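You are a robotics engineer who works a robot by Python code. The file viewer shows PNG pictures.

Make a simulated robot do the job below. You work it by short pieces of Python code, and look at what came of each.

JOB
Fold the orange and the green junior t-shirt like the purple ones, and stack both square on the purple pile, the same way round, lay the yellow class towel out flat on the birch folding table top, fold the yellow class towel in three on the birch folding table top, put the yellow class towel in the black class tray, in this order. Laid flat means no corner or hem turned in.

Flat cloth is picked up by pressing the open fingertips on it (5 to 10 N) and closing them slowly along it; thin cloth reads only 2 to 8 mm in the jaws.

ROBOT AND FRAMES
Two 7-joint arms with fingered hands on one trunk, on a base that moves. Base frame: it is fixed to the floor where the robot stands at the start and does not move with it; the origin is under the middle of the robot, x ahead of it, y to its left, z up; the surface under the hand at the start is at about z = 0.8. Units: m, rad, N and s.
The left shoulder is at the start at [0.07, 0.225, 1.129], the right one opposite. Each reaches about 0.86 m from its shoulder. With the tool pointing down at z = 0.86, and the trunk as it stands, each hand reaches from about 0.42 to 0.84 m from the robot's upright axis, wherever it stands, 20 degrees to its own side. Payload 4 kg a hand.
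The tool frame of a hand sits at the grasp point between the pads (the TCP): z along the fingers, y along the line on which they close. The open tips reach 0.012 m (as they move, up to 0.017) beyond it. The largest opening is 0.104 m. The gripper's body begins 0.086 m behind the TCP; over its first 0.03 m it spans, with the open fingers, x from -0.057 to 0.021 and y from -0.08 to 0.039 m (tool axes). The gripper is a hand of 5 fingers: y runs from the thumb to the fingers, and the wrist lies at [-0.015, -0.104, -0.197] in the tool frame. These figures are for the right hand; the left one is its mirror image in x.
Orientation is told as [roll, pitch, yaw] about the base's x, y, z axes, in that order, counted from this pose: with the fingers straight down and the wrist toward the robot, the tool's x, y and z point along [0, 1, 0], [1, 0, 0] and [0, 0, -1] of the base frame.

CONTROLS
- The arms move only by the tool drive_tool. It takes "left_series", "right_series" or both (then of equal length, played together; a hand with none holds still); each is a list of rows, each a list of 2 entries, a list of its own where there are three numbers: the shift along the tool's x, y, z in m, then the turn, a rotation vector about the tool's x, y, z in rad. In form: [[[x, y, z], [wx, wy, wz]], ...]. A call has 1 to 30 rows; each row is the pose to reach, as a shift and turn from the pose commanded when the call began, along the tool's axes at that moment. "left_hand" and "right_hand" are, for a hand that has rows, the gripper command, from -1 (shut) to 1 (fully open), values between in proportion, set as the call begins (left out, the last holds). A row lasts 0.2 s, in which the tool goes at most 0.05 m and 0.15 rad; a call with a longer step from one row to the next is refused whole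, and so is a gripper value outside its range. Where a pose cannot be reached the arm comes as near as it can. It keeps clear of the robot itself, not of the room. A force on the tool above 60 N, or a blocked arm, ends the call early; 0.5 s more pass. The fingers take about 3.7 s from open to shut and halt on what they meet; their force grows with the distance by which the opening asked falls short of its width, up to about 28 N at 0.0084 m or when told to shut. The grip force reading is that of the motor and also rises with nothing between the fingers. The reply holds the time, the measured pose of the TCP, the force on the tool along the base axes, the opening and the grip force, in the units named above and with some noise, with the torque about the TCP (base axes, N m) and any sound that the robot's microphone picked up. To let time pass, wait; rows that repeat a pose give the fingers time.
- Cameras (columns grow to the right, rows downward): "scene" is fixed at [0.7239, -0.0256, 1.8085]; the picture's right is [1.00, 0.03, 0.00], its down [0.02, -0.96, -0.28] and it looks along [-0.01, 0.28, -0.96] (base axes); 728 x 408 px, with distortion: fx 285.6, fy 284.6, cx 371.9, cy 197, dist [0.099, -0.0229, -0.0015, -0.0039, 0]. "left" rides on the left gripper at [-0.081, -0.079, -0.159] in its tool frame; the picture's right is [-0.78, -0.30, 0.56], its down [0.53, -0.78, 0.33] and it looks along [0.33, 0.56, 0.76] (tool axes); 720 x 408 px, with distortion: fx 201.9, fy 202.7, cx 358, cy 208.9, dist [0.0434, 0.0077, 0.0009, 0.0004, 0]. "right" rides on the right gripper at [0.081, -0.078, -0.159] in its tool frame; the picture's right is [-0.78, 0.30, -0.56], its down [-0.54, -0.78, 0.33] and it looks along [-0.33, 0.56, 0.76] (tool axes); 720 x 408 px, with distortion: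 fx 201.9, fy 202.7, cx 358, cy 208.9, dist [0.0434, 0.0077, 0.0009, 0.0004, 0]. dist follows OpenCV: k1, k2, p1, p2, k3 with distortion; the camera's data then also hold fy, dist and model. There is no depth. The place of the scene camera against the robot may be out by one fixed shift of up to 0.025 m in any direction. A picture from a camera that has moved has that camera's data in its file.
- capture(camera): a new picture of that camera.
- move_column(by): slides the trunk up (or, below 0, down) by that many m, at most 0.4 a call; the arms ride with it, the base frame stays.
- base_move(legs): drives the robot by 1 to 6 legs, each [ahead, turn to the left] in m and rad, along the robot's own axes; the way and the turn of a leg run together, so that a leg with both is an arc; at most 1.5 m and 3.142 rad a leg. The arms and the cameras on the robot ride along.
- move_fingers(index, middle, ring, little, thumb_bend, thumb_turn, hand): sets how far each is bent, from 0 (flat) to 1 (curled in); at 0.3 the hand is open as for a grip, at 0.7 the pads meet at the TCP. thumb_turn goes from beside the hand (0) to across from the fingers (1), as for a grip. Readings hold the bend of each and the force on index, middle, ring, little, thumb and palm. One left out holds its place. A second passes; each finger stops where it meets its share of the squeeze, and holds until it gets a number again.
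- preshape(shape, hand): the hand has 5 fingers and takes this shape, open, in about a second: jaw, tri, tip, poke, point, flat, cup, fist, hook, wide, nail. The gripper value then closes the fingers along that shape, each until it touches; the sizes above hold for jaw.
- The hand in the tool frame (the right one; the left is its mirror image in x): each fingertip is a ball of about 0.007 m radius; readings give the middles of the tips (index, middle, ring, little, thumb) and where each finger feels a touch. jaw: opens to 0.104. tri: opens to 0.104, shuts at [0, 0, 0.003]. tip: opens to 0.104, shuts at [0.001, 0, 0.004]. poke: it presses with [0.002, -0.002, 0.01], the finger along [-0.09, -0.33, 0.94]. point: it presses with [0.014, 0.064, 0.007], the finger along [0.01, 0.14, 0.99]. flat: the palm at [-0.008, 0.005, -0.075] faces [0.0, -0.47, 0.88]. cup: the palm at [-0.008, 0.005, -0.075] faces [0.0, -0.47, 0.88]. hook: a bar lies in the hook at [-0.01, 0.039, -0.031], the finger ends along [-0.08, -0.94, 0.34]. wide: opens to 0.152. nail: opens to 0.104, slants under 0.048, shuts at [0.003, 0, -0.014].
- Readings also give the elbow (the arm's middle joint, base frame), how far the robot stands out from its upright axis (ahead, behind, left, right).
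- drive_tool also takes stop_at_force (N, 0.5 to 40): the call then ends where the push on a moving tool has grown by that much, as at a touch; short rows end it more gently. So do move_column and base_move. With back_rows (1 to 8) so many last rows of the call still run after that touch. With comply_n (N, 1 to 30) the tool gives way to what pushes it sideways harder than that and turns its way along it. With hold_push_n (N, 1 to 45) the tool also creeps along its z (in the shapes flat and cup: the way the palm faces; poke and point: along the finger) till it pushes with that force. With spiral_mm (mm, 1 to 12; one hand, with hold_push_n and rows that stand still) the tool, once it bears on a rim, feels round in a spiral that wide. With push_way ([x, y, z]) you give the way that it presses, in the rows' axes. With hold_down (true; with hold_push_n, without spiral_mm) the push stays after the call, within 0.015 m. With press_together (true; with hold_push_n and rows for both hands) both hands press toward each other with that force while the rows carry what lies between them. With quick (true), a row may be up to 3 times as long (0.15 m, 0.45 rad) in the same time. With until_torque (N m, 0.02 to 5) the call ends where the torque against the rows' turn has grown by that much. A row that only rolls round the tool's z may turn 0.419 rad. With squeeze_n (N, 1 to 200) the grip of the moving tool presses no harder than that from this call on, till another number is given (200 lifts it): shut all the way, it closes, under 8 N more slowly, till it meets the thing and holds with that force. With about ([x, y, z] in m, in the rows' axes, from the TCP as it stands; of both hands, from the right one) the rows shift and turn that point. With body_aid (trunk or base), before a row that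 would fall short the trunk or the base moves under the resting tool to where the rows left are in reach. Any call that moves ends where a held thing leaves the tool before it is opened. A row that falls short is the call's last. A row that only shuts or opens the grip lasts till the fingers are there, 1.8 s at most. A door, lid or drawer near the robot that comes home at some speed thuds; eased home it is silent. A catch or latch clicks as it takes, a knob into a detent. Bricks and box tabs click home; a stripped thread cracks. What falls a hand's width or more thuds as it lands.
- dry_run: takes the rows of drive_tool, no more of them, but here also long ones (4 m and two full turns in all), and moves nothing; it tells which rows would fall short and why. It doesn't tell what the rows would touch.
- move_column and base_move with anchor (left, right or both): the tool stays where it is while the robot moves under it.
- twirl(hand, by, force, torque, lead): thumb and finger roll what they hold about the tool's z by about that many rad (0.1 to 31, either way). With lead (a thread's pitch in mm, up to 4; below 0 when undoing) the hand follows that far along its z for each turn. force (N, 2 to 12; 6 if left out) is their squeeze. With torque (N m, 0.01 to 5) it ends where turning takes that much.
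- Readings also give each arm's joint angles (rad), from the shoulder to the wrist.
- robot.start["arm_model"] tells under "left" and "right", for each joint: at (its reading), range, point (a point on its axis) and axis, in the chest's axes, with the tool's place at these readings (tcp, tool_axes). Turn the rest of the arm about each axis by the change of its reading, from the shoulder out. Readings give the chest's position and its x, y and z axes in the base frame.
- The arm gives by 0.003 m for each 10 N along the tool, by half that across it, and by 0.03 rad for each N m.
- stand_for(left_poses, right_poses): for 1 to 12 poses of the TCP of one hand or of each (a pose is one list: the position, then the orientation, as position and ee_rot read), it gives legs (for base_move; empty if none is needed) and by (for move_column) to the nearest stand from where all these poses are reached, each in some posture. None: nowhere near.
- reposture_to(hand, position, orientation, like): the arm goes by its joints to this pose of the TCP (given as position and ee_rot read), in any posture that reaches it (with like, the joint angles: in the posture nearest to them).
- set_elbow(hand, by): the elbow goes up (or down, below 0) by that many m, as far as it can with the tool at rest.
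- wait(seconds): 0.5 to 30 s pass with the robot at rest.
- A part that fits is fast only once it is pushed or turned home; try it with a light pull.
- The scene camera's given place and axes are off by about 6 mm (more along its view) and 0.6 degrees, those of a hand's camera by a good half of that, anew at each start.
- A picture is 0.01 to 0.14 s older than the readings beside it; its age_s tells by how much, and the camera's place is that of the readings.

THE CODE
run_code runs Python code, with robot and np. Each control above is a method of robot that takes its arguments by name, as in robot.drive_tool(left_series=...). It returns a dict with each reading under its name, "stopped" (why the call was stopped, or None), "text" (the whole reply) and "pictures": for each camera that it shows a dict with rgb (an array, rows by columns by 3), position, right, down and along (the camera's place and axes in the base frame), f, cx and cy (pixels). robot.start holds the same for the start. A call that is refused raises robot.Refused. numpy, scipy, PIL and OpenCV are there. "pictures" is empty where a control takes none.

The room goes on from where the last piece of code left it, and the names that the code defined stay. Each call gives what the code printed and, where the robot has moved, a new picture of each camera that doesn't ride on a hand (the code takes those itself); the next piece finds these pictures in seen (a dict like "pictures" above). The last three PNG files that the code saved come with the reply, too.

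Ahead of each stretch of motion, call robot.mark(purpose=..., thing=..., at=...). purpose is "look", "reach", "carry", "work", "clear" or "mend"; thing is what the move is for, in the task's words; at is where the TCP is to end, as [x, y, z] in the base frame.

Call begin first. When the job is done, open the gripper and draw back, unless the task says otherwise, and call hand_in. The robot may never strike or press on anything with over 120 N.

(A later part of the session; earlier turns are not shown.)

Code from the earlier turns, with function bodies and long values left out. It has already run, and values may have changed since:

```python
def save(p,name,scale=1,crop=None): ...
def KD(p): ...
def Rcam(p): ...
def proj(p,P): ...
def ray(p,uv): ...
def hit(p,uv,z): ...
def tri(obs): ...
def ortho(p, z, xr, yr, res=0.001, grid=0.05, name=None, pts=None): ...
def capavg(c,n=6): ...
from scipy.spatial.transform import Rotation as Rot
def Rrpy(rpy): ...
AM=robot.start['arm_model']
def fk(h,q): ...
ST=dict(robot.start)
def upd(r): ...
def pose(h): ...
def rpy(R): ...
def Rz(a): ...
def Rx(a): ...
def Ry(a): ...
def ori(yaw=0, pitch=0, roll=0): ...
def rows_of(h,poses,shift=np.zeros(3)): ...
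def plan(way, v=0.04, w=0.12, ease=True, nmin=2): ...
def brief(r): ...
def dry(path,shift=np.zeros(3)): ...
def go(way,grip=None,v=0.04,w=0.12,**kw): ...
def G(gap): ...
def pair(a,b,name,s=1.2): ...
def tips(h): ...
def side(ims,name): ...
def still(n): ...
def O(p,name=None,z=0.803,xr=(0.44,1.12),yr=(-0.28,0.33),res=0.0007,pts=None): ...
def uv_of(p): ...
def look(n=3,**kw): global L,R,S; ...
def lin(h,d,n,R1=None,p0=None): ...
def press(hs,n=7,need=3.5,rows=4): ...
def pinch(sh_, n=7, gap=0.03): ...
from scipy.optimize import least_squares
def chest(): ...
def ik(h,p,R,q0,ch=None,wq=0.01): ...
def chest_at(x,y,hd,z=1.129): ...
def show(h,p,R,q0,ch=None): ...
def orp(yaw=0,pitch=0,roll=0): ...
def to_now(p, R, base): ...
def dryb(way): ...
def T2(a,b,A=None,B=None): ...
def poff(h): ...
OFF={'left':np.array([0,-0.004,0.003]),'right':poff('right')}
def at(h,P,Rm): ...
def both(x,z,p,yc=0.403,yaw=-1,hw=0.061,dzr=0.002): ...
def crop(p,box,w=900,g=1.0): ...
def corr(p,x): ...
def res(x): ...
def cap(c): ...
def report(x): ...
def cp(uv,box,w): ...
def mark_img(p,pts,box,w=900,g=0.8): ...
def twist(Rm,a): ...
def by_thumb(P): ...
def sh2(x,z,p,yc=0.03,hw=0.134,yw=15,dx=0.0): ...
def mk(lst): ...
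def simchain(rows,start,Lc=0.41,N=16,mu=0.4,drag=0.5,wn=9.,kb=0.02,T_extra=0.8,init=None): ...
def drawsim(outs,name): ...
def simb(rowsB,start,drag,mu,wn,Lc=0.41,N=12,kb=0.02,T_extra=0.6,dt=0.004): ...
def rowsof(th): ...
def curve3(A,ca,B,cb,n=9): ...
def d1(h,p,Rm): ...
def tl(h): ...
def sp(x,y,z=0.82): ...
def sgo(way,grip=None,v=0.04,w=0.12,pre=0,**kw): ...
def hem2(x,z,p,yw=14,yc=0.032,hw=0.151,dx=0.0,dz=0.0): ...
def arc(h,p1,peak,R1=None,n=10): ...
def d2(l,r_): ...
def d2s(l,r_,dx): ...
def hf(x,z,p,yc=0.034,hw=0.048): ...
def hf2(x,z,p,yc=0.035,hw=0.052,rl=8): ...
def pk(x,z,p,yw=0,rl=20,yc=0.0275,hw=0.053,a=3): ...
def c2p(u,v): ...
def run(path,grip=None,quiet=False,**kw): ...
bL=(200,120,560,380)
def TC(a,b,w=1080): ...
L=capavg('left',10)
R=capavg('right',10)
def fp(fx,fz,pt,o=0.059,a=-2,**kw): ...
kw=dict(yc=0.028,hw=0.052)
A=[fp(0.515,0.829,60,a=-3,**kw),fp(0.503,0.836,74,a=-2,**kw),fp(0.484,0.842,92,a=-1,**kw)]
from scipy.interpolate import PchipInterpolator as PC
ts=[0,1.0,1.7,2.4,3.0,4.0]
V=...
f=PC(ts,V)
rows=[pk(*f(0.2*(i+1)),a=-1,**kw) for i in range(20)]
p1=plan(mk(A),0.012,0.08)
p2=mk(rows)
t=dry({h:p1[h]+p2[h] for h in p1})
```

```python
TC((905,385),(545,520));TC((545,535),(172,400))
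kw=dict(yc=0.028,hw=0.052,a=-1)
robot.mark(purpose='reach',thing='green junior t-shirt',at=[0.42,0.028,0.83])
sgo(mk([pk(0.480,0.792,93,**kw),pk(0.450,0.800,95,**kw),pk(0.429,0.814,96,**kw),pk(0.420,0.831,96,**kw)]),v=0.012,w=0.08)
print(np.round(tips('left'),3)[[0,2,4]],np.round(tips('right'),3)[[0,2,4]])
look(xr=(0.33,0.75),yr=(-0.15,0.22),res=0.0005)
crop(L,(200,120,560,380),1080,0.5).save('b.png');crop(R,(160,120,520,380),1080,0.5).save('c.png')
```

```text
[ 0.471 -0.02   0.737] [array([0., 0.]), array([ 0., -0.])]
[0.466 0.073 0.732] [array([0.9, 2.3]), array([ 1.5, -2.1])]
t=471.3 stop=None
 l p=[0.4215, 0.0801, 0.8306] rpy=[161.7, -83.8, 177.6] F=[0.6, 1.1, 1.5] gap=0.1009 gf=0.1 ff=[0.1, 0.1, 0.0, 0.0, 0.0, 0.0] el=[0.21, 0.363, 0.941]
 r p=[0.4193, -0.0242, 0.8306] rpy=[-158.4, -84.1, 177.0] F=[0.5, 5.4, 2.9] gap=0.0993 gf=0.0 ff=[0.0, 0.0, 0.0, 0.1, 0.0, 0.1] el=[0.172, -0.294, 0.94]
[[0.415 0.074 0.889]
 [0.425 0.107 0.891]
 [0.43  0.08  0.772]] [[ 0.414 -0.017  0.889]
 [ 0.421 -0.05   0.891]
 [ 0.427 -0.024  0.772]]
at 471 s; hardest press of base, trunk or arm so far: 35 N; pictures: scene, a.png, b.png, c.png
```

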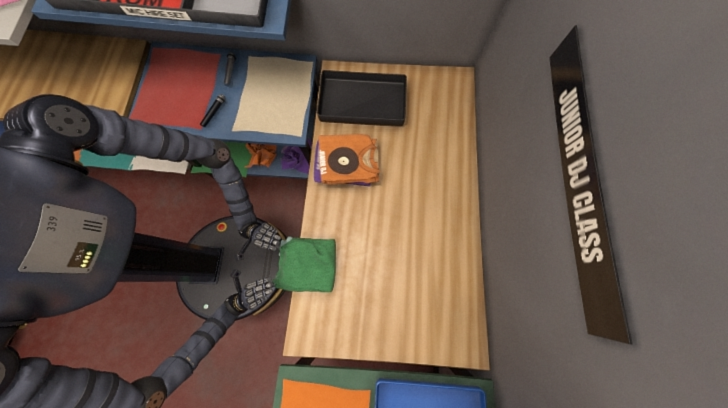

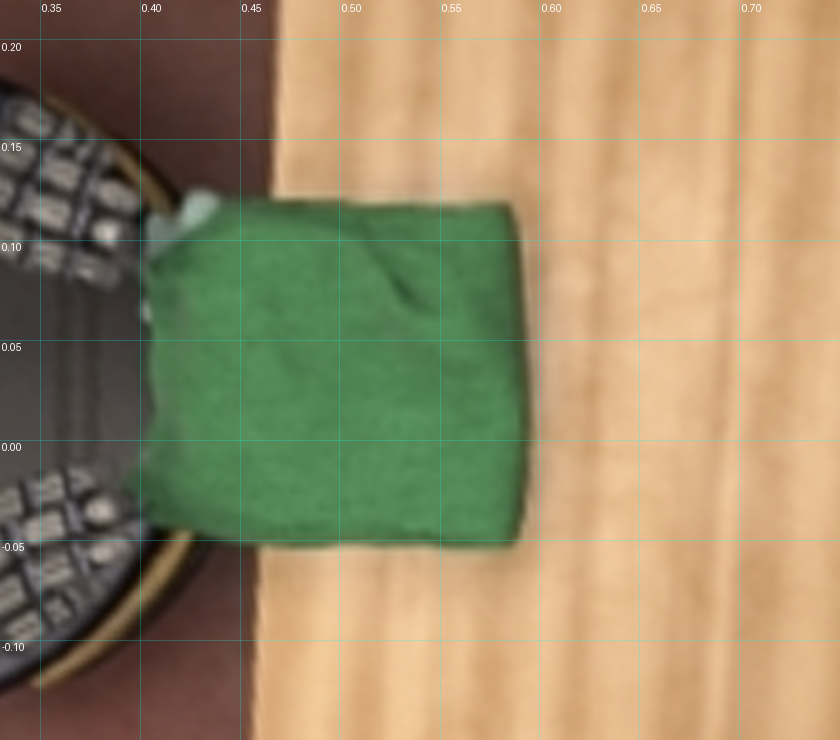

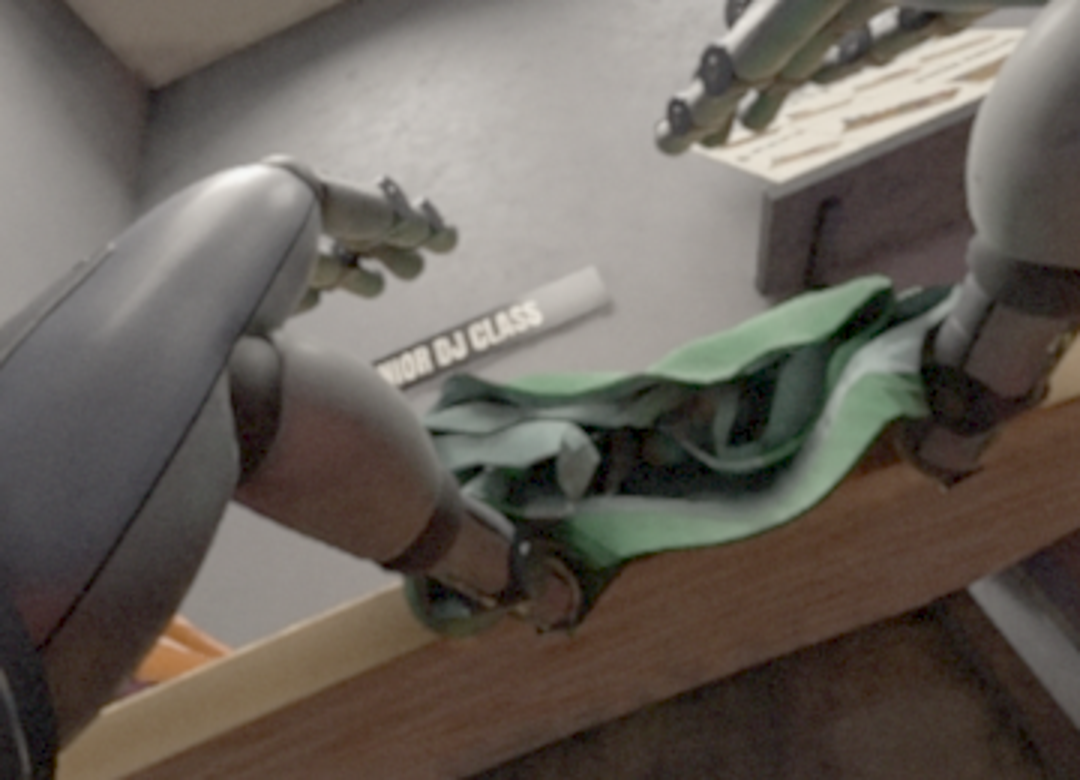

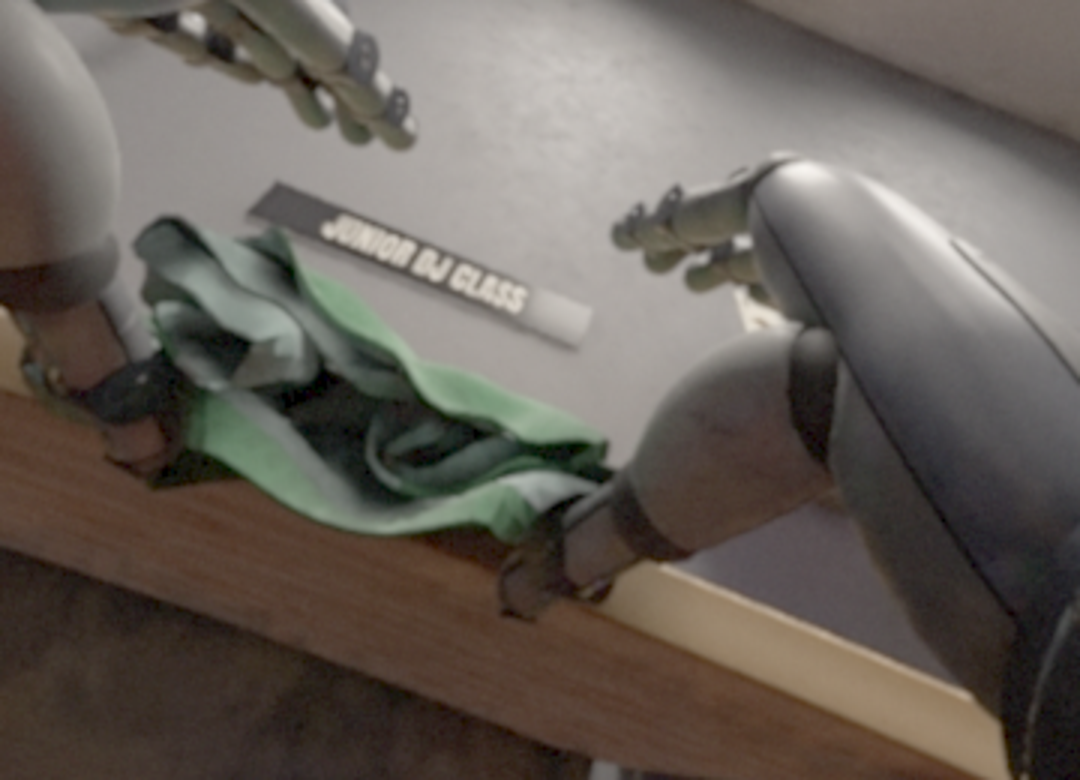

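```python
TC((588,610),(155,487));TC((760,530),(390,535));TC((915,418),(515,540));TC((885,285),(603,443))
L=capavg('left',10);R=capavg('right',10)
crop(L,(320,220,520,350),1200,0.4).save('b.png');crop(R,(180,180,400,340),1200,0.4).save('c.png')
```

```text
[0.428 0.07  0.765] [array([1.4, 3.6]), array([ 2.2, -3.3])]
[0.464 0.016 0.778] [array([-0.4, -0.9]), array([-0.5,  0.8])]
[ 0.408 -0.015  0.776] [array([0.2, 0.4]), array([ 0.2, -0.4])]
[ 0.401 -0.028  0.805] [array([0.1, 0.2]), array([ 0.1, -0.2])]
at 471 s; hardest press of base, trunk or arm so far: 35 N; pictures: b.png, c.png
```

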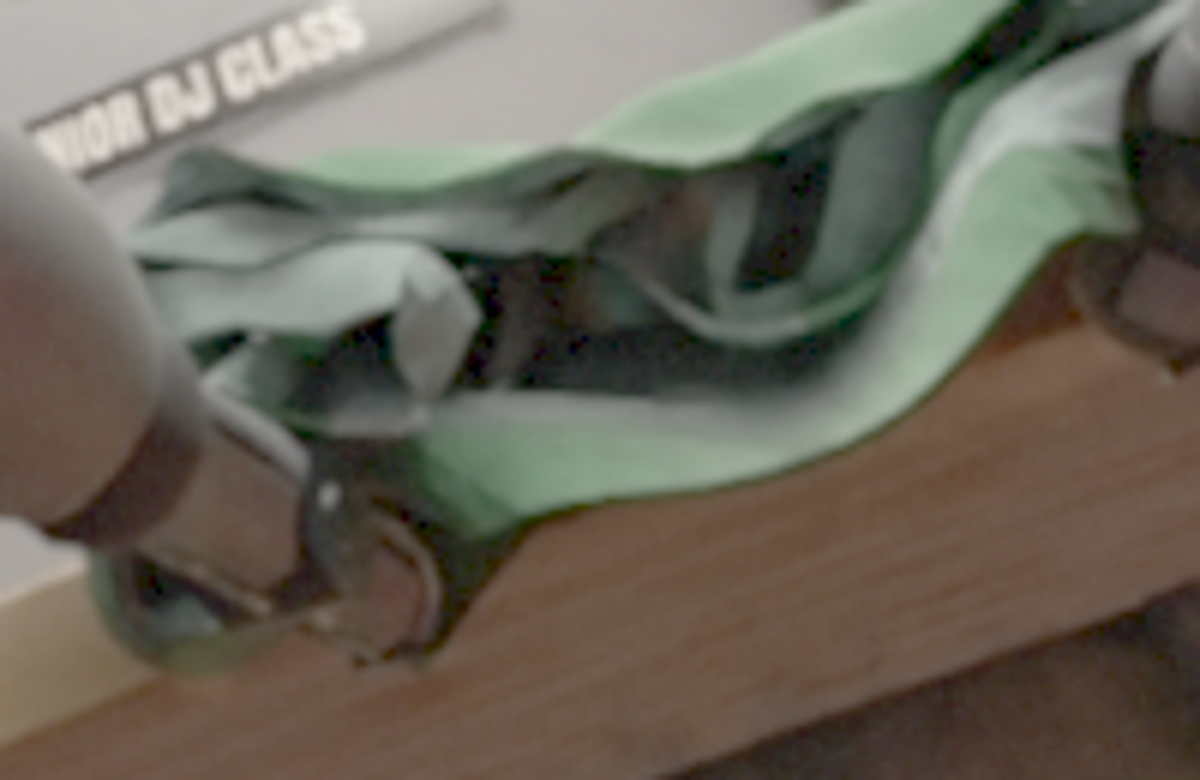

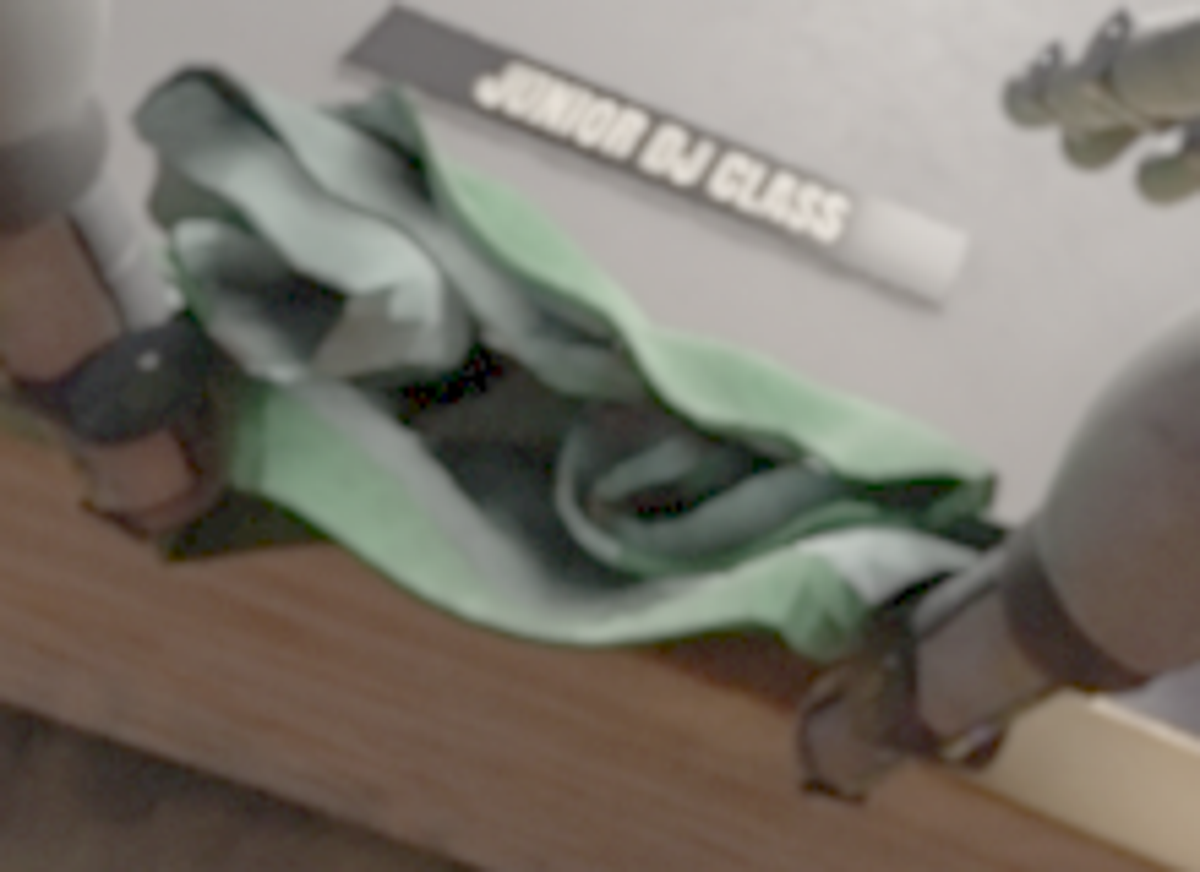

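```python
robot.mark(purpose='reach',thing='green junior t-shirt',at=[0.428,0.028,0.809])
ts=[0,0.8,1.8,2.8,4.0];V=np.array([[0.420,0.831,96],[0.417,0.829,95],[0.424,0.819,92],[0.428,0.811,88],[0.428,0.809,85]])
f=PC(ts,V);p2=mk([pk(*f(0.2*(i+1)),**kw) for i in range(20)])
assert dry(p2).startswith('every')
run(p2,grip={'left':-1,'right':-1})
print(tl('left'),tl('right'),poff('left'),poff('right'))
look(xr=(0.33,0.75),yr=(-0.15,0.22),res=0.0005)
crop(L,(200,120,560,380),1080,0.5).save('b.png');crop(R,(160,120,520,380),1080,0.5).save('c.png')
```

```text
t=475.9 stop=None
 l p=[0.4289, 0.0797, 0.8089] rpy=[-20.3, -85.3, -0.9] F=[-0.1, 1.1, 4.4] gap=0.0000 gf=28.4 ff=[0.0, 0.1, 0.0, 0.0, 0.0, 0.0] el=[0.205, 0.378, 0.943]
 r p=[0.4278, -0.0232, 0.8094] rpy=[20.6, -85.4, -1.4] F=[-0.6, 5.2, 2.3] gap=0.0000 gf=27.7 ff=[0.0, 0.0, 0.1, 0.0, 0.1, 0.0] el=[0.166, -0.305, 0.943]
[[-0.0061, 0.004, 0.0053], [0.012, 0.0036, 0.0046], [-0.0002, -0.0149, 0.0041]] [[0.0062, 0.0028, 0.0045], [-0.0112, 0.0047, 0.0049], [-0.0004, -0.0124, 0.0039]] [-0.00315 -0.00545  0.0047 ] [ 0.0029 -0.0048  0.0042]
at 477 s; hardest press of base, trunk or arm so far: 35 N; pictures: scene, a.png, b.png, c.png
```

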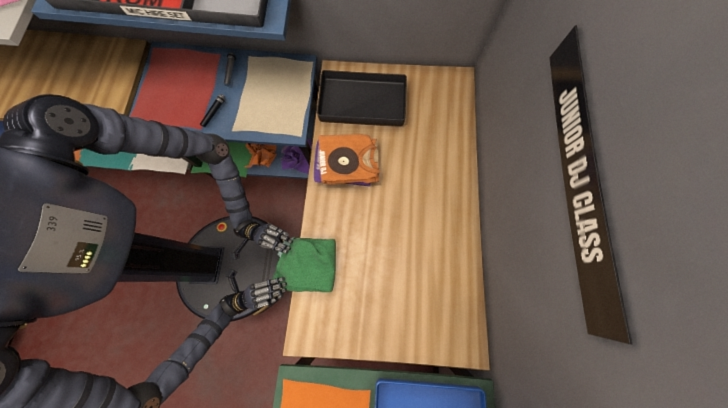

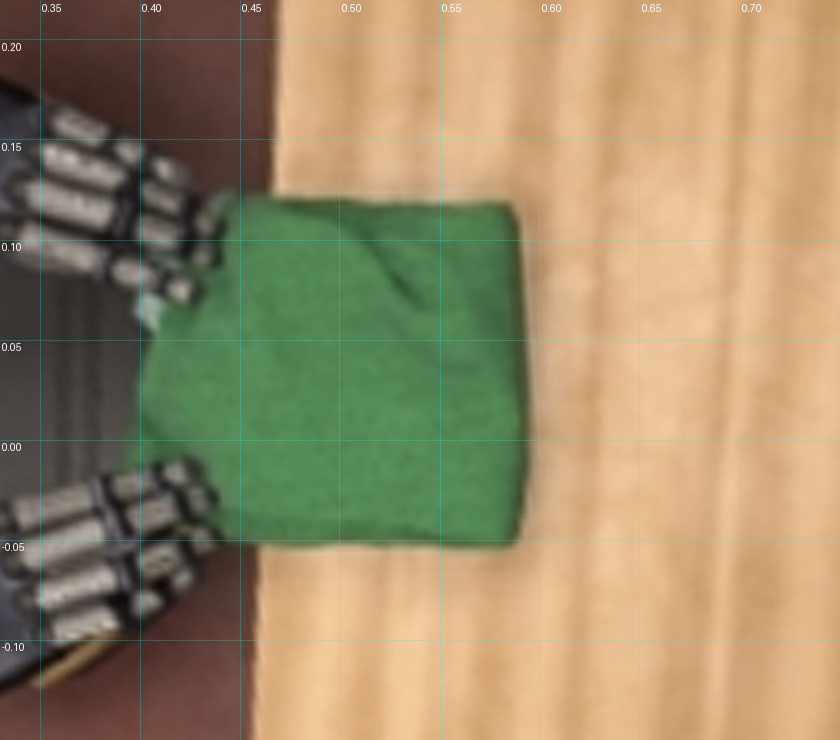

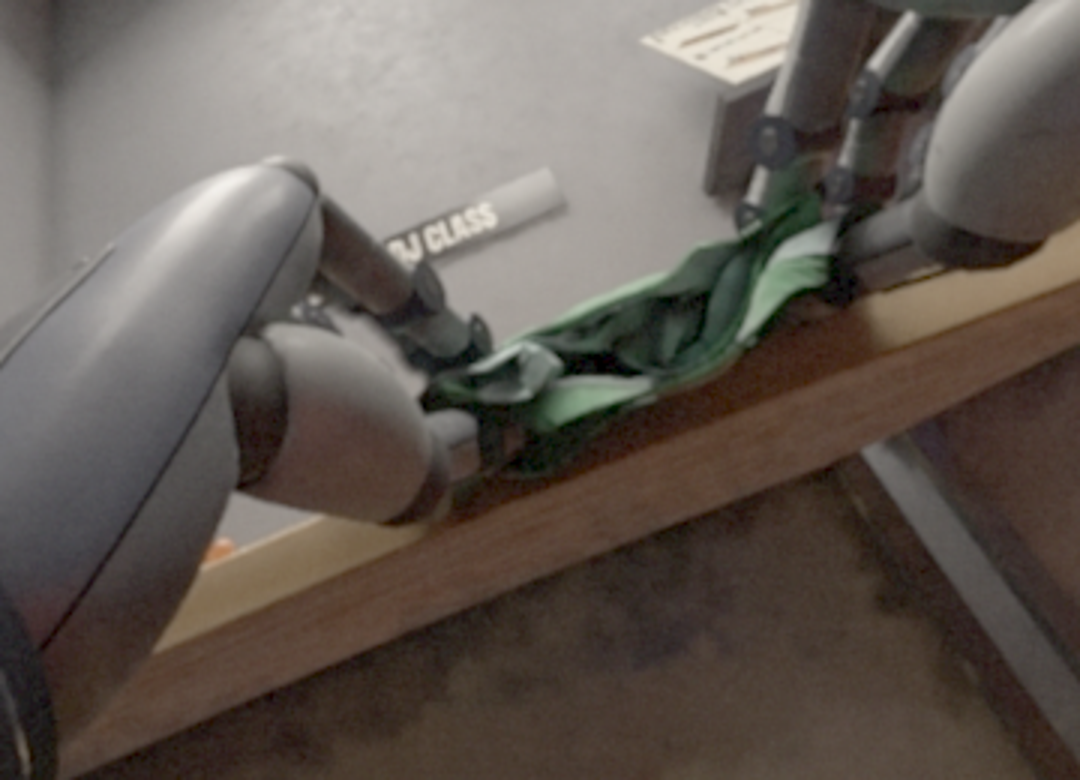

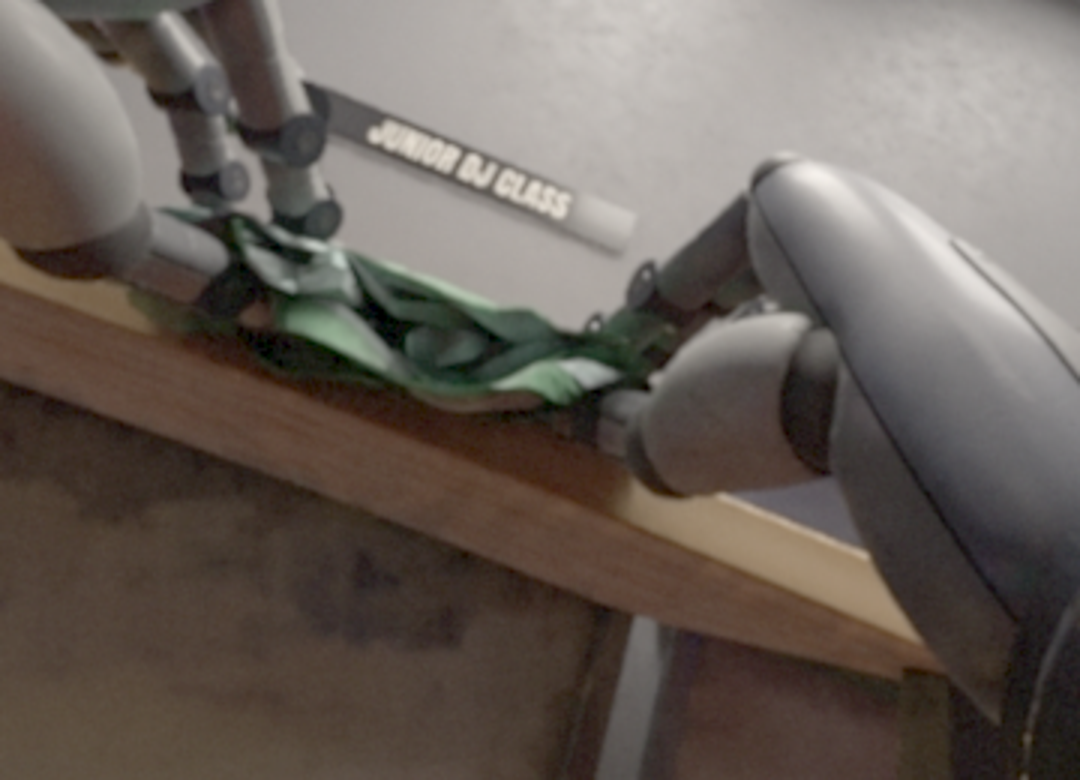

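```python
OFF['left']=np.array([0,-0.005,0.0045]);OFF['right']=np.array([0,-0.005,0.0045])
BOX={'shelf':([-0.6,0.59,1.14],[0.5,0.9,1.40]),'cart':([-0.2,0.47,0.3],[0.45,0.95,0.86])}
def clr(h,q,ch):
    c,A=ch;a,B,pts,ax=fk(h,q);P=[c+A@pts[i] for i in (1,3,5)]+[c+A@a]
    S_=np.vstack([np.linspace(P[i],P[i+1],15) for i in range(3)])
    return {k:round(float(np.linalg.norm(S_-np.clip(S_,lo,hi),axis=1).min()),3) for k,(lo,hi) in BOX.items()}
def b2(x,z,p,yc=0.399,yaw=-1): return both(x,z,p,yc,yaw,0.052,0)
for cz in [1.229,1.15]:
    print('chest',cz)
    ch=chest_at(0.002,0.054,0,cz)
    qL=np.array(ST['left_joint angles']);qR=np.array(ST['right_joint angles'])
    for w in [b2(0.47,0.88,70,0.028),b2(0.52,0.97,55,0.028),b2(0.53,1.06,40,0.028)]:
        qL=show('left',*w[0],qL,ch);qR=show('right',*w[1],qR,ch);print(clr('left',qL,ch))
    ch=chest_at(0.132,0.086,28,cz);print('turned',clr('left',qL,ch))
    for w in [b2(0.525,1.06,38),b2(0.53,1.02,32),b2(0.595,0.99,15),b2(0.645,0.935,-5),b2(0.665,0.888,-14)]:
        qL=show('left',*w[0],qL,ch);qR=show('right',*w[1],qR,ch);print(clr('left',qL,ch))
```

```text
chest 1.229
l [0.469 0.082 0.886] [ 0.61  0.57 -1.75  1.75 -1.47 -1.37  2.22] err 0.000 0.0 [0.23 0.44 0.99]
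r [ 0.467 -0.025  0.886] [ 0.43  0.71 -1.53  1.8  -1.59 -1.25  2.27] err 0.000 0.0 [ 0.18 -0.37  0.99]
{'shelf': 0.207, 'cart': 0.13}
l [0.52  0.082 0.977] [ 0.86  0.67 -1.64  2.09 -0.87 -1.21  1.95] err 0.000 0.0 [0.28 0.47 1.05]
r [ 0.518 -0.026  0.977] [ 0.69  0.82 -1.45  2.15 -0.92 -1.09  1.93] err 0.000 0.0 [ 0.23 -0.4   1.05]
{'shelf': 0.149, 'cart': 0.189}
l [0.532 0.082 1.066] [ 1.15  0.7  -1.48  2.28 -0.14 -1.28  1.71] err 0.000 0.0 [0.32 0.48 1.12]
r [ 0.53  -0.026  1.066] [ 1.02  0.86 -1.34  2.35 -0.14 -1.2   1.65] err 0.000 0.0 [ 0.27 -0.41  1.11]
{'shelf': 0.115, 'cart': 0.263}
turned {'shelf': 0.01, 'cart': 0.263}
l [0.527 0.453 1.066] [ 1.43  1.25 -1.7   2.14  0.02 -0.13  1.67] err 0.000 0.0 [0.05 0.65 1.21]
r [0.525 0.345 1.066] [ 0.7  -0.03 -1.26  2.08 -0.76 -2.01  1.3 ] err 0.000 0.0 [0.48 0.05 0.98]
{'shelf': 0.0, 'cart': 0.221}
l [0.533 0.452 1.026] [ 1.52  1.18 -1.86  2.08  0.09 -0.14  1.64] err 0.000 0.0 [0.07 0.65 1.22]
r [0.531 0.345 1.026] [ 0.63  0.01 -1.22  2.05 -0.7  -1.95  1.37] err 0.000 0.0 [0.47 0.03 0.97]
{'shelf': 0.0, 'cart': 0.187}
l [0.6   0.452 0.995] [ 1.96  0.71 -2.41  1.78  0.35 -0.02  1.87] err 0.000 0.0 [0.21 0.61 1.31]
r [0.598 0.345 0.995] [ 0.61  0.05 -0.91  1.97 -0.34 -1.81  1.34] err 0.000 0.0 [0.47 0.01 0.96]
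{'shelf': 0.0, 'cart': 0.202}
l [0.651 0.452 0.939] [ 1.89  0.31 -2.57  1.3  -0.16  0.37  2.72] err 0.000 0.0 [0.32 0.54 1.31]
r [0.649 0.345 0.939] [ 0.61  0.05 -0.64  1.74 -0.   -1.69  1.27] err 0.000 0.0 [0.48 0.01 0.97]
{'shelf': 0.049, 'cart': 0.216}
l [0.672 0.452 0.891] [ 1.72  0.16 -2.57  0.95 -0.21  0.61  2.82] err 0.000 0.0 [0.36 0.51 1.26]
r [0.67  0.345 0.891] [ 0.61  0.04 -0.55  1.55  0.13 -1.59  1.23] err 0.000 0.0 [0.48 0.01 0.97]
{'shelf': 0.067, 'cart': 0.222}
chest 1.15
l [0.469 0.082 0.886] [ 0.71  0.65 -1.73  2.02 -1.34 -1.35  2.03] err 0.000 0.0 [0.25 0.46 0.94]
r [ 0.467 -0.025  0.886] [ 0.51  0.8  -1.52  2.07 -1.44 -1.22  2.08] err 0.000 0.0 [ 0.19 -0.39  0.94]
{'shelf': 0.227, 'cart': 0.078}
l [0.52  0.082 0.977] [ 1.    0.7  -1.57  2.26 -0.64 -1.27  1.79] err 0.000 0.0 [0.29 0.48 1.01]
r [ 0.518 -0.026  0.977] [ 0.84  0.86 -1.4   2.32 -0.67 -1.16  1.77] err 0.000 0.0 [ 0.25 -0.41  1.  ]
{'shelf': 0.175, 'cart': 0.146}
l [0.532 0.082 1.066] [ 1.3   0.68 -1.35  2.33  0.12 -1.36  1.61] err 0.000 0.0 [0.33 0.47 1.08]
r [ 0.53  -0.026  1.066] [ 1.2   0.84 -1.22  2.4   0.15 -1.29  1.55] err 0.000 0.0 [ 0.29 -0.4   1.07]
{'shelf': 0.13, 'cart': 0.224}
turned {'shelf': 0.051, 'cart': 0.224}
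l [0.527 0.453 1.066] [ 1.99  1.24 -2.08  2.18  0.57 -0.13  1.36] err 0.000 0.0 [0.05 0.64 1.19]
r [0.525 0.345 1.066] [ 2.05 -0.07 -1.89  2.12  0.85 -2.01  2.59] err 0.000 0.0 [0.54 0.09 1.29]
{'shelf': 0.0, 'cart': 0.221}
l [0.533 0.452 1.026] [ 2.    1.17 -2.17  2.14  0.61 -0.13  1.35] err 0.000 0.0 [0.07 0.64 1.2 ]
r [0.531 0.345 1.026] [ 1.97 -0.04 -1.93  2.11  0.83 -1.94  2.63] err 0.000 0.0 [0.56 0.09 1.27]
{'shelf': 0.0, 'cart': 0.187}
l [0.6   0.452 0.995] [ 1.83  0.89 -1.93  1.81  1.61 -0.41  0.51] err 0.000 0.0 [0.16 0.64 1.2 ]
r [0.598 0.345 0.995] [ 1.9   0.23 -1.91  2.01  0.86 -1.59  2.44] err 0.000 0.0 [0.6  0.02 1.25]
{'shelf': 0.0, 'cart': 0.202}
l [0.651 0.452 0.939] [ 1.69  0.57 -1.84  1.35  1.91 -0.77  0.28] err 0.000 0.0 [0.26 0.6  1.18]
r [0.649 0.345 0.939] [ 1.76  0.39 -1.86  1.78  1.03 -1.26  2.18] err 0.000 0.0 [ 0.62 -0.03  1.2 ]
{'shelf': 0.0, 'cart': 0.216}
l [0.672 0.452 0.891] [ 1.59  0.4  -1.83  1.05  1.99 -0.92  0.17] err 0.000 0.0 [0.31 0.56 1.15]
r [0.67  0.345 0.891] [ 1.65  0.41 -1.86  1.63  1.13 -1.13  2.04] err 0.000 0.0 [ 0.63 -0.04  1.17]
{'shelf': 0.029, 'cart': 0.222}
at 477 s; hardest press of base, trunk or arm so far: 35 N; pictures: none, as the robot has not moved
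```

```python
def ike(h,p,R,q0,ch,ez,wq=0.01):
    c,A=ch;pl=A.T@(np.array(p)-c);Rl=A.T@R
    rg=np.array(AM[h]['range']);q0=np.clip(np.array(q0,float),rg[:,0]+1e-3,rg[:,1]-1e-3)
    def f(q):
        a,B,pts,ax=fk(h,q)
        return np.r_[(a-pl)*10,2*Rot.from_matrix(Rl.T@B).as_rotvec(),wq*(q-q0),1.0*((c+A@pts[3])[2]-ez)]
    s=least_squares(f,q0,bounds=(rg[:,0],rg[:,1]),max_nfev=80);a,B,pts,ax=fk(h,s.x)
    print(h[0],np.round(p,3),np.round(s.x,2),'err %.3f %.1f'%(np.linalg.norm(a-pl),np.degrees(Rot.from_matrix(Rl.T@B).magnitude())),np.round(c+A@pts[3],2),clr(h,s.x,ch) if h=='left' else '')
    return s.x
for base,cz in [((0.132,0.086,28),1.16),((0.16,0.10,33),1.16)]:
    print(base,cz)
    ch=chest_at(*base,cz)
    qL=np.array([1.0,0.7,-1.2,2.2,0,-1,1.6]);qR=np.array([1.0,0.7,-1.2,2.2,0,-1,1.6])
    for w in [b2(0.525,1.06,38),b2(0.53,1.02,32),b2(0.595,0.99,15),b2(0.645,0.935,-5),b2(0.665,0.888,-14),b2(0.73,0.888,-14)]:
        qL=ike('left',*w[0],qL,ch,1.0);qR=ike('right',*w[1],qR,ch,1.08)
```

```text
(0.132, 0.086, 28) 1.16
l [0.527 0.453 1.066] [ 0.54  0.95 -0.36  2.18  1.23 -0.72  0.31] err 0.000 0.0 [0.07 0.61 1.  ] {'shelf': 0.046, 'cart': 0.14}
r [0.525 0.345 1.066] [ 0.71 -0.18 -1.1   2.12 -0.84 -2.01  1.03] err 0.001 0.2 [0.46 0.09 0.92] 
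l [0.533 0.452 1.026] [ 0.57  0.94 -0.45  2.13  1.21 -0.76  0.31] err 0.000 0.0 [0.07 0.61 1.  ] {'shelf': 0.054, 'cart': 0.14}
r [0.531 0.345 1.026] [ 0.68 -0.12 -1.09  2.11 -0.73 -2.01  1.14] err 0.001 0.3 [0.46 0.07 0.91] 
l [0.6   0.452 0.995] [ 0.86  0.67 -0.63  1.81  1.18 -1.12  0.32] err 0.000 0.0 [0.18 0.59 1.  ] {'shelf': 0.049, 'cart': 0.14}
r [0.598 0.345 0.995] [ 1.31  0.27 -1.37  2.01  0.39 -1.93  1.97] err 0.000 0.0 [0.61 0.01 1.08] 
l [0.651 0.452 0.939] [ 0.99  0.34 -0.61  1.35  1.05 -1.45  0.2 ] err 0.000 0.0 [0.28 0.53 1.  ] {'shelf': 0.067, 'cart': 0.14}
r [0.649 0.345 0.939] [ 1.3   0.4  -1.34  1.78  0.72 -1.59  1.91] err 0.000 0.0 [ 0.62 -0.04  1.08] 
l [0.672 0.452 0.891] [ 1.01  0.15 -0.5   1.04  0.87 -1.53  0.07] err 0.000 0.0 [0.32 0.49 1.  ] {'shelf': 0.106, 'cart': 0.141}
r [0.67  0.345 0.891] [ 1.3   0.43 -1.41  1.62  0.87 -1.39  1.86] err 0.000 0.0 [ 0.62 -0.05  1.08] 
l [0.737 0.452 0.891] [ 1.22 -0.12 -0.07  0.49  0.44 -1.41 -0.21] err 0.002 0.6 [0.39 0.43 1.07] {'shelf': 0.129, 'cart': 0.211}
r [0.735 0.345 0.891] [ 1.3   0.41 -1.36  1.4   0.91 -1.3   1.66] err 0.000 0.0 [ 0.62 -0.04  1.08] 
(0.16, 0.1, 33) 1.16
l [0.527 0.453 1.066] [ 0.62  0.91 -0.48  2.23  1.19 -0.73  0.35] err 0.000 0.0 [0.07 0.62 1.  ] {'shelf': 0.045, 'cart': 0.141}
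r [0.525 0.345 1.066] [ 0.56 -0.21 -1.08  2.23 -1.07 -2.01  0.87] err 0.001 0.1 [0.44 0.12 0.9 ] 
l [0.533 0.452 1.026] [ 0.64  0.9  -0.57  2.18  1.17 -0.76  0.35] err 0.000 0.0 [0.08 0.62 1.  ] {'shelf': 0.053, 'cart': 0.14}
r [0.531 0.345 1.026] [ 0.51 -0.16 -1.05  2.22 -0.97 -2.01  0.98] err 0.001 0.1 [0.44 0.1  0.88] 
l [0.6   0.452 0.995] [ 0.9   0.62 -0.71  1.86  1.16 -1.11  0.36] err 0.000 0.0 [0.19 0.6  1.  ] {'shelf': 0.048, 'cart': 0.14}
r [0.598 0.345 0.995] [ 0.56 -0.09 -0.73  2.17 -0.53 -2.01  1.05] err 0.001 0.2 [0.48 0.09 0.89] 
l [0.651 0.452 0.939] [ 1.    0.3  -0.7   1.41  1.07 -1.43  0.25] err 0.000 0.0 [0.28 0.55 1.  ] {'shelf': 0.065, 'cart': 0.14}
r [0.649 0.345 0.939] [ 1.27  0.54 -1.34  1.98  0.72 -1.67  2.03] err 0.000 0.0 [ 0.66 -0.02  1.08] 
l [0.672 0.452 0.891] [ 1.01  0.14 -0.65  1.12  0.95 -1.51  0.14] err 0.000 0.0 [0.32 0.51 1.  ] {'shelf': 0.102, 'cart': 0.14}
r [0.67  0.345 0.891] [ 1.28  0.59 -1.42  1.84  0.85 -1.45  1.99] err 0.000 0.0 [ 0.66 -0.04  1.08] 
l [0.737 0.452 0.891] [ 1.15 -0.2  -0.12  0.61  0.44 -1.46 -0.17] err 0.001 0.3 [0.39 0.43 1.05] {'shelf': 0.132, 'cart': 0.191}
r [0.735 0.345 0.891] [ 1.27  0.6  -1.36  1.64  0.89 -1.36  1.8 ] err 0.000 0.0 [ 0.66 -0.05  1.08]
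at 477 s; hardest press of base, trunk or arm so far: 35 N; pictures: none, as the robot has not moved
```

```python
def b3(x,z,p,yc=0.399,yaw=-1,dr=10,hw=0.052):
    a=np.radians(yaw);n=np.array([-np.sin(a),np.cos(a),0]);c=np.array([x,yc,z])
    return at('left',c+n*hw,ori(yaw,p,-20+dr)),at('right',c-n*hw,ori(yaw,p,20+dr))
for base,cz in [((0.132,0.086,28),1.16),((0.12,0.08,24),1.16)]:
    print(base,cz)
    ch=chest_at(*base,cz)
    qL=np.array([1.0,0.7,-1.2,2.2,0,-1,1.6]);qR=np.array([1.0,0.7,-1.2,2.2,0,-1,1.6])
    for w in [b3(0.525,1.06,45),b3(0.53,1.02,38),b3(0.595,0.99,20),b3(0.645,0.935,0),b3(0.665,0.888,-12),b3(0.72,0.888,-8)]:
        qL=ike('left',*w[0],qL,ch,1.0);qR=ike('right',*w[1],qR,ch,1.05)
```

```text
(0.132, 0.086, 28) 1.16
l [0.526 0.452 1.067] [ 0.48  0.98 -0.4   2.3   0.79 -0.63  0.55] err 0.000 0.0 [0.05 0.6  1.  ] {'shelf': 0.074, 'cart': 0.141}
r [0.525 0.345 1.066] [ 0.92  0.06 -1.33  2.22 -0.65 -2.01  1.39] err 0.001 0.5 [0.53 0.04 0.96] 
l [0.532 0.452 1.027] [ 0.52  0.97 -0.49  2.25  0.82 -0.7   0.52] err 0.000 0.0 [0.06 0.61 1.  ] {'shelf': 0.082, 'cart': 0.14}
r [0.531 0.345 1.026] [ 0.92  0.12 -1.36  2.2  -0.51 -2.01  1.57] err 0.001 0.6 [0.54 0.03 0.96] 
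l [0.599 0.452 0.996] [ 0.85  0.7  -0.68  1.94  0.95 -1.08  0.41] err 0.000 0.0 [0.17 0.59 1.  ] {'shelf': 0.073, 'cart': 0.14}
r [0.597 0.345 0.995] [ 1.2   0.34 -1.39  2.12  0.15 -1.83  2.  ] err 0.000 0.0 [ 0.61 -0.02  1.05] 
l [0.651 0.452 0.939] [ 0.98  0.39 -0.7   1.5   0.93 -1.38  0.25] err 0.000 0.0 [0.27 0.54 1.  ] {'shelf': 0.087, 'cart': 0.14}
r [0.649 0.345 0.939] [ 1.18  0.47 -1.3   1.91  0.5  -1.5   2.  ] err 0.000 0.0 [ 0.61 -0.06  1.05] 
l [0.672 0.452 0.891] [ 1.01  0.19 -0.62  1.16  0.81 -1.51  0.1 ] err 0.000 0.0 [0.32 0.5  1.  ] {'shelf': 0.116, 'cart': 0.14}
r [0.67  0.345 0.891] [ 1.18  0.5  -1.33  1.74  0.71 -1.3   1.96] err 0.000 0.0 [ 0.61 -0.08  1.05] 
l [0.726 0.452 0.892] [ 1.03 -0.11 -0.17  0.89  0.38 -1.46 -0.19] err 0.000 0.0 [0.36 0.42 1.01] {'shelf': 0.147, 'cart': 0.157}
r [0.725 0.345 0.891] [ 1.18  0.5  -1.3   1.6   0.68 -1.21  1.84] err 0.000 0.0 [ 0.61 -0.07  1.05] 
(0.12, 0.08, 24) 1.16
l [0.526 0.452 1.067] [ 0.35  1.02 -0.25  2.31  0.82 -0.63  0.53] err 0.000 0.0 [0.05 0.6  1.  ] {'shelf': 0.075, 'cart': 0.141}
r [0.525 0.345 1.066] [ 1.08  0.05 -1.43  2.14 -0.46 -2.01  1.58] err 0.001 0.4 [0.54 0.03 1.01] 
l [0.532 0.452 1.027] [ 0.4   1.01 -0.35  2.26  0.84 -0.69  0.5 ] err 0.000 0.0 [0.06 0.6  1.  ] {'shelf': 0.083, 'cart': 0.14}
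r [0.531 0.345 1.026] [ 1.15  0.1  -1.51  2.12 -0.27 -2.01  1.81] err 0.001 0.4 [0.56 0.01 1.03] 
l [0.599 0.452 0.996] [ 0.8   0.77 -0.6   1.95  0.96 -1.08  0.4 ] err 0.000 0.0 [0.17 0.59 1.  ] {'shelf': 0.073, 'cart': 0.14}
r [0.597 0.345 0.995] [ 1.21  0.26 -1.38  2.02  0.15 -1.75  1.96] err 0.000 0.0 [ 0.58 -0.03  1.05] 
l [0.651 0.452 0.939] [ 0.96  0.47 -0.66  1.51  0.94 -1.38  0.25] err 0.000 0.0 [0.27 0.54 1.  ] {'shelf': 0.087, 'cart': 0.14}
r [0.649 0.345 0.939] [ 1.2   0.37 -1.31  1.8   0.51 -1.45  1.94] err 0.000 0.0 [ 0.59 -0.07  1.05] 
l [0.672 0.452 0.891] [ 1.    0.27 -0.6   1.18  0.83 -1.5   0.11] err 0.000 0.0 [0.32 0.5  1.  ] {'shelf': 0.116, 'cart': 0.14}
r [0.67  0.345 0.891] [ 1.2   0.39 -1.34  1.61  0.73 -1.26  1.89] err 0.000 0.0 [ 0.59 -0.08  1.05] 
l [0.726 0.452 0.892] [ 1.03 -0.02 -0.17  0.91  0.41 -1.47 -0.17] err 0.000 0.0 [0.36 0.42 1.01] {'shelf': 0.147, 'cart': 0.154}
r [0.725 0.345 0.891] [ 1.2   0.37 -1.31  1.46  0.69 -1.17  1.76] err 0.000 0.0 [ 0.59 -0.07  1.05]
at 477 s; hardest press of base, trunk or arm so far: 35 N; pictures: none, as the robot has not moved
```

```python
robot.mark(purpose='carry',thing='green junior t-shirt',at=[0.51,0.06,1.06])
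sgo(mk([b3(0.455,0.875,76,0.028,dr=0),b3(0.515,0.965,58,0.030,dr=2),b3(0.525,1.015,46,0.04,dr=5),b3(0.515,1.06,38,0.07,-4,dr=8)]),v=0.025,w=0.1)
r=upd(robot.move_column(by=-0.07,anchor='both'));brief(r);assert not r['stopped']
r=upd(robot.set_elbow(hand='left',by=float(0.985-ST['left_elbow'][2])));brief(r)
print(ST['chest position'],ST['left_joint angles'],ST['right_joint angles'],tl('left'),tl('right'))
q=np.array(ST['left_joint angles'])
for hd,x,y in [(8,0.043,0.057),(16,0.082,0.065),(24,0.12,0.079)]: print(clr('left',q,chest_at(x,y,hd,ST['chest position'][2])))
look(xr=(0.33,0.85),yr=(-0.15,0.55),res=0.0008)
```

```text
t=480.2 stop=None
 l p=[0.5204, 0.1217, 1.0661] rpy=[-11.9, -37.8, -4.2] F=[-1.3, 0.4, 0.0] gap=0.0000 gf=28.3 ff=[0.0, 0.1, 0.0, 0.0, 0.0, 0.1] el=[0.29, 0.497, 1.108]
 r p=[0.5131, 0.0161, 1.0655] rpy=[27.5, -37.9, -3.7] F=[-0.6, 2.8, 0.6] gap=0.0000 gf=28.0 ff=[0.1, 0.1, 0.1, 0.0, 0.0, 0.0] el=[0.277, -0.378, 1.075]
t=482.0 stop=None
 l p=[0.521, 0.1218, 1.0673] rpy=[-11.9, -37.8, -4.2] F=[-1.1, 0.9, 0.1] gap=0.0000 gf=28.1 ff=[0.1, 0.0, 0.0, 0.1, 0.0, 0.0] el=[0.311, 0.492, 1.077]
 r p=[0.5137, 0.0162, 1.067] rpy=[28.1, -37.9, -4.1] F=[1.3, 4.0, 2.9] gap=0.0000 gf=28.3 ff=[0.0, 0.0, 0.1, 0.0, 0.0, 0.0] el=[0.305, -0.374, 1.044]
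t=483.1 stop=None
 l p=[0.5212, 0.1216, 1.0665] rpy=[-11.9, -37.6, -4.2] F=[-0.9, 0.1, 0.8] gap=0.0000 gf=27.5 ff=[0.0, 0.1, 0.0, 0.0, 0.0, 0.0] el=[0.296, 0.454, 0.989]
 r p=[0.5141, 0.0158, 1.0665] rpy=[28.1, -37.9, -4.1] F=[-0.4, 3.6, 1.8] gap=0.0000 gf=27.7 ff=[0.0, 0.0, 0.1, 0.0, 0.0, 0.0] el=[0.305, -0.373, 1.044]
[0.0021, 0.0546, 1.1597] [0.871, 0.602, -0.86, 2.402, 0.138, -1.475, 1.112] [1.08, 0.716, -1.169, 2.405, 0.075, -1.337, 1.588] [[-0.007, 0.0032, 0.0039], [0.0077, 0.003, 0.0037], [-0.0011, -0.0154, 0.0038]] [[0.0062, 0.0028, 0.0045], [-0.0112, 0.0047, 0.0049], [-0.0003, -0.0122, 0.0041]]
{'shelf': 0.178, 'cart': 0.129}
{'shelf': 0.157, 'cart': 0.129}
{'shelf': 0.138, 'cart': 0.129}
at 483 s; hardest press of base, trunk or arm so far: 35 N; pictures: scene, a.png, b.png, c.png
```

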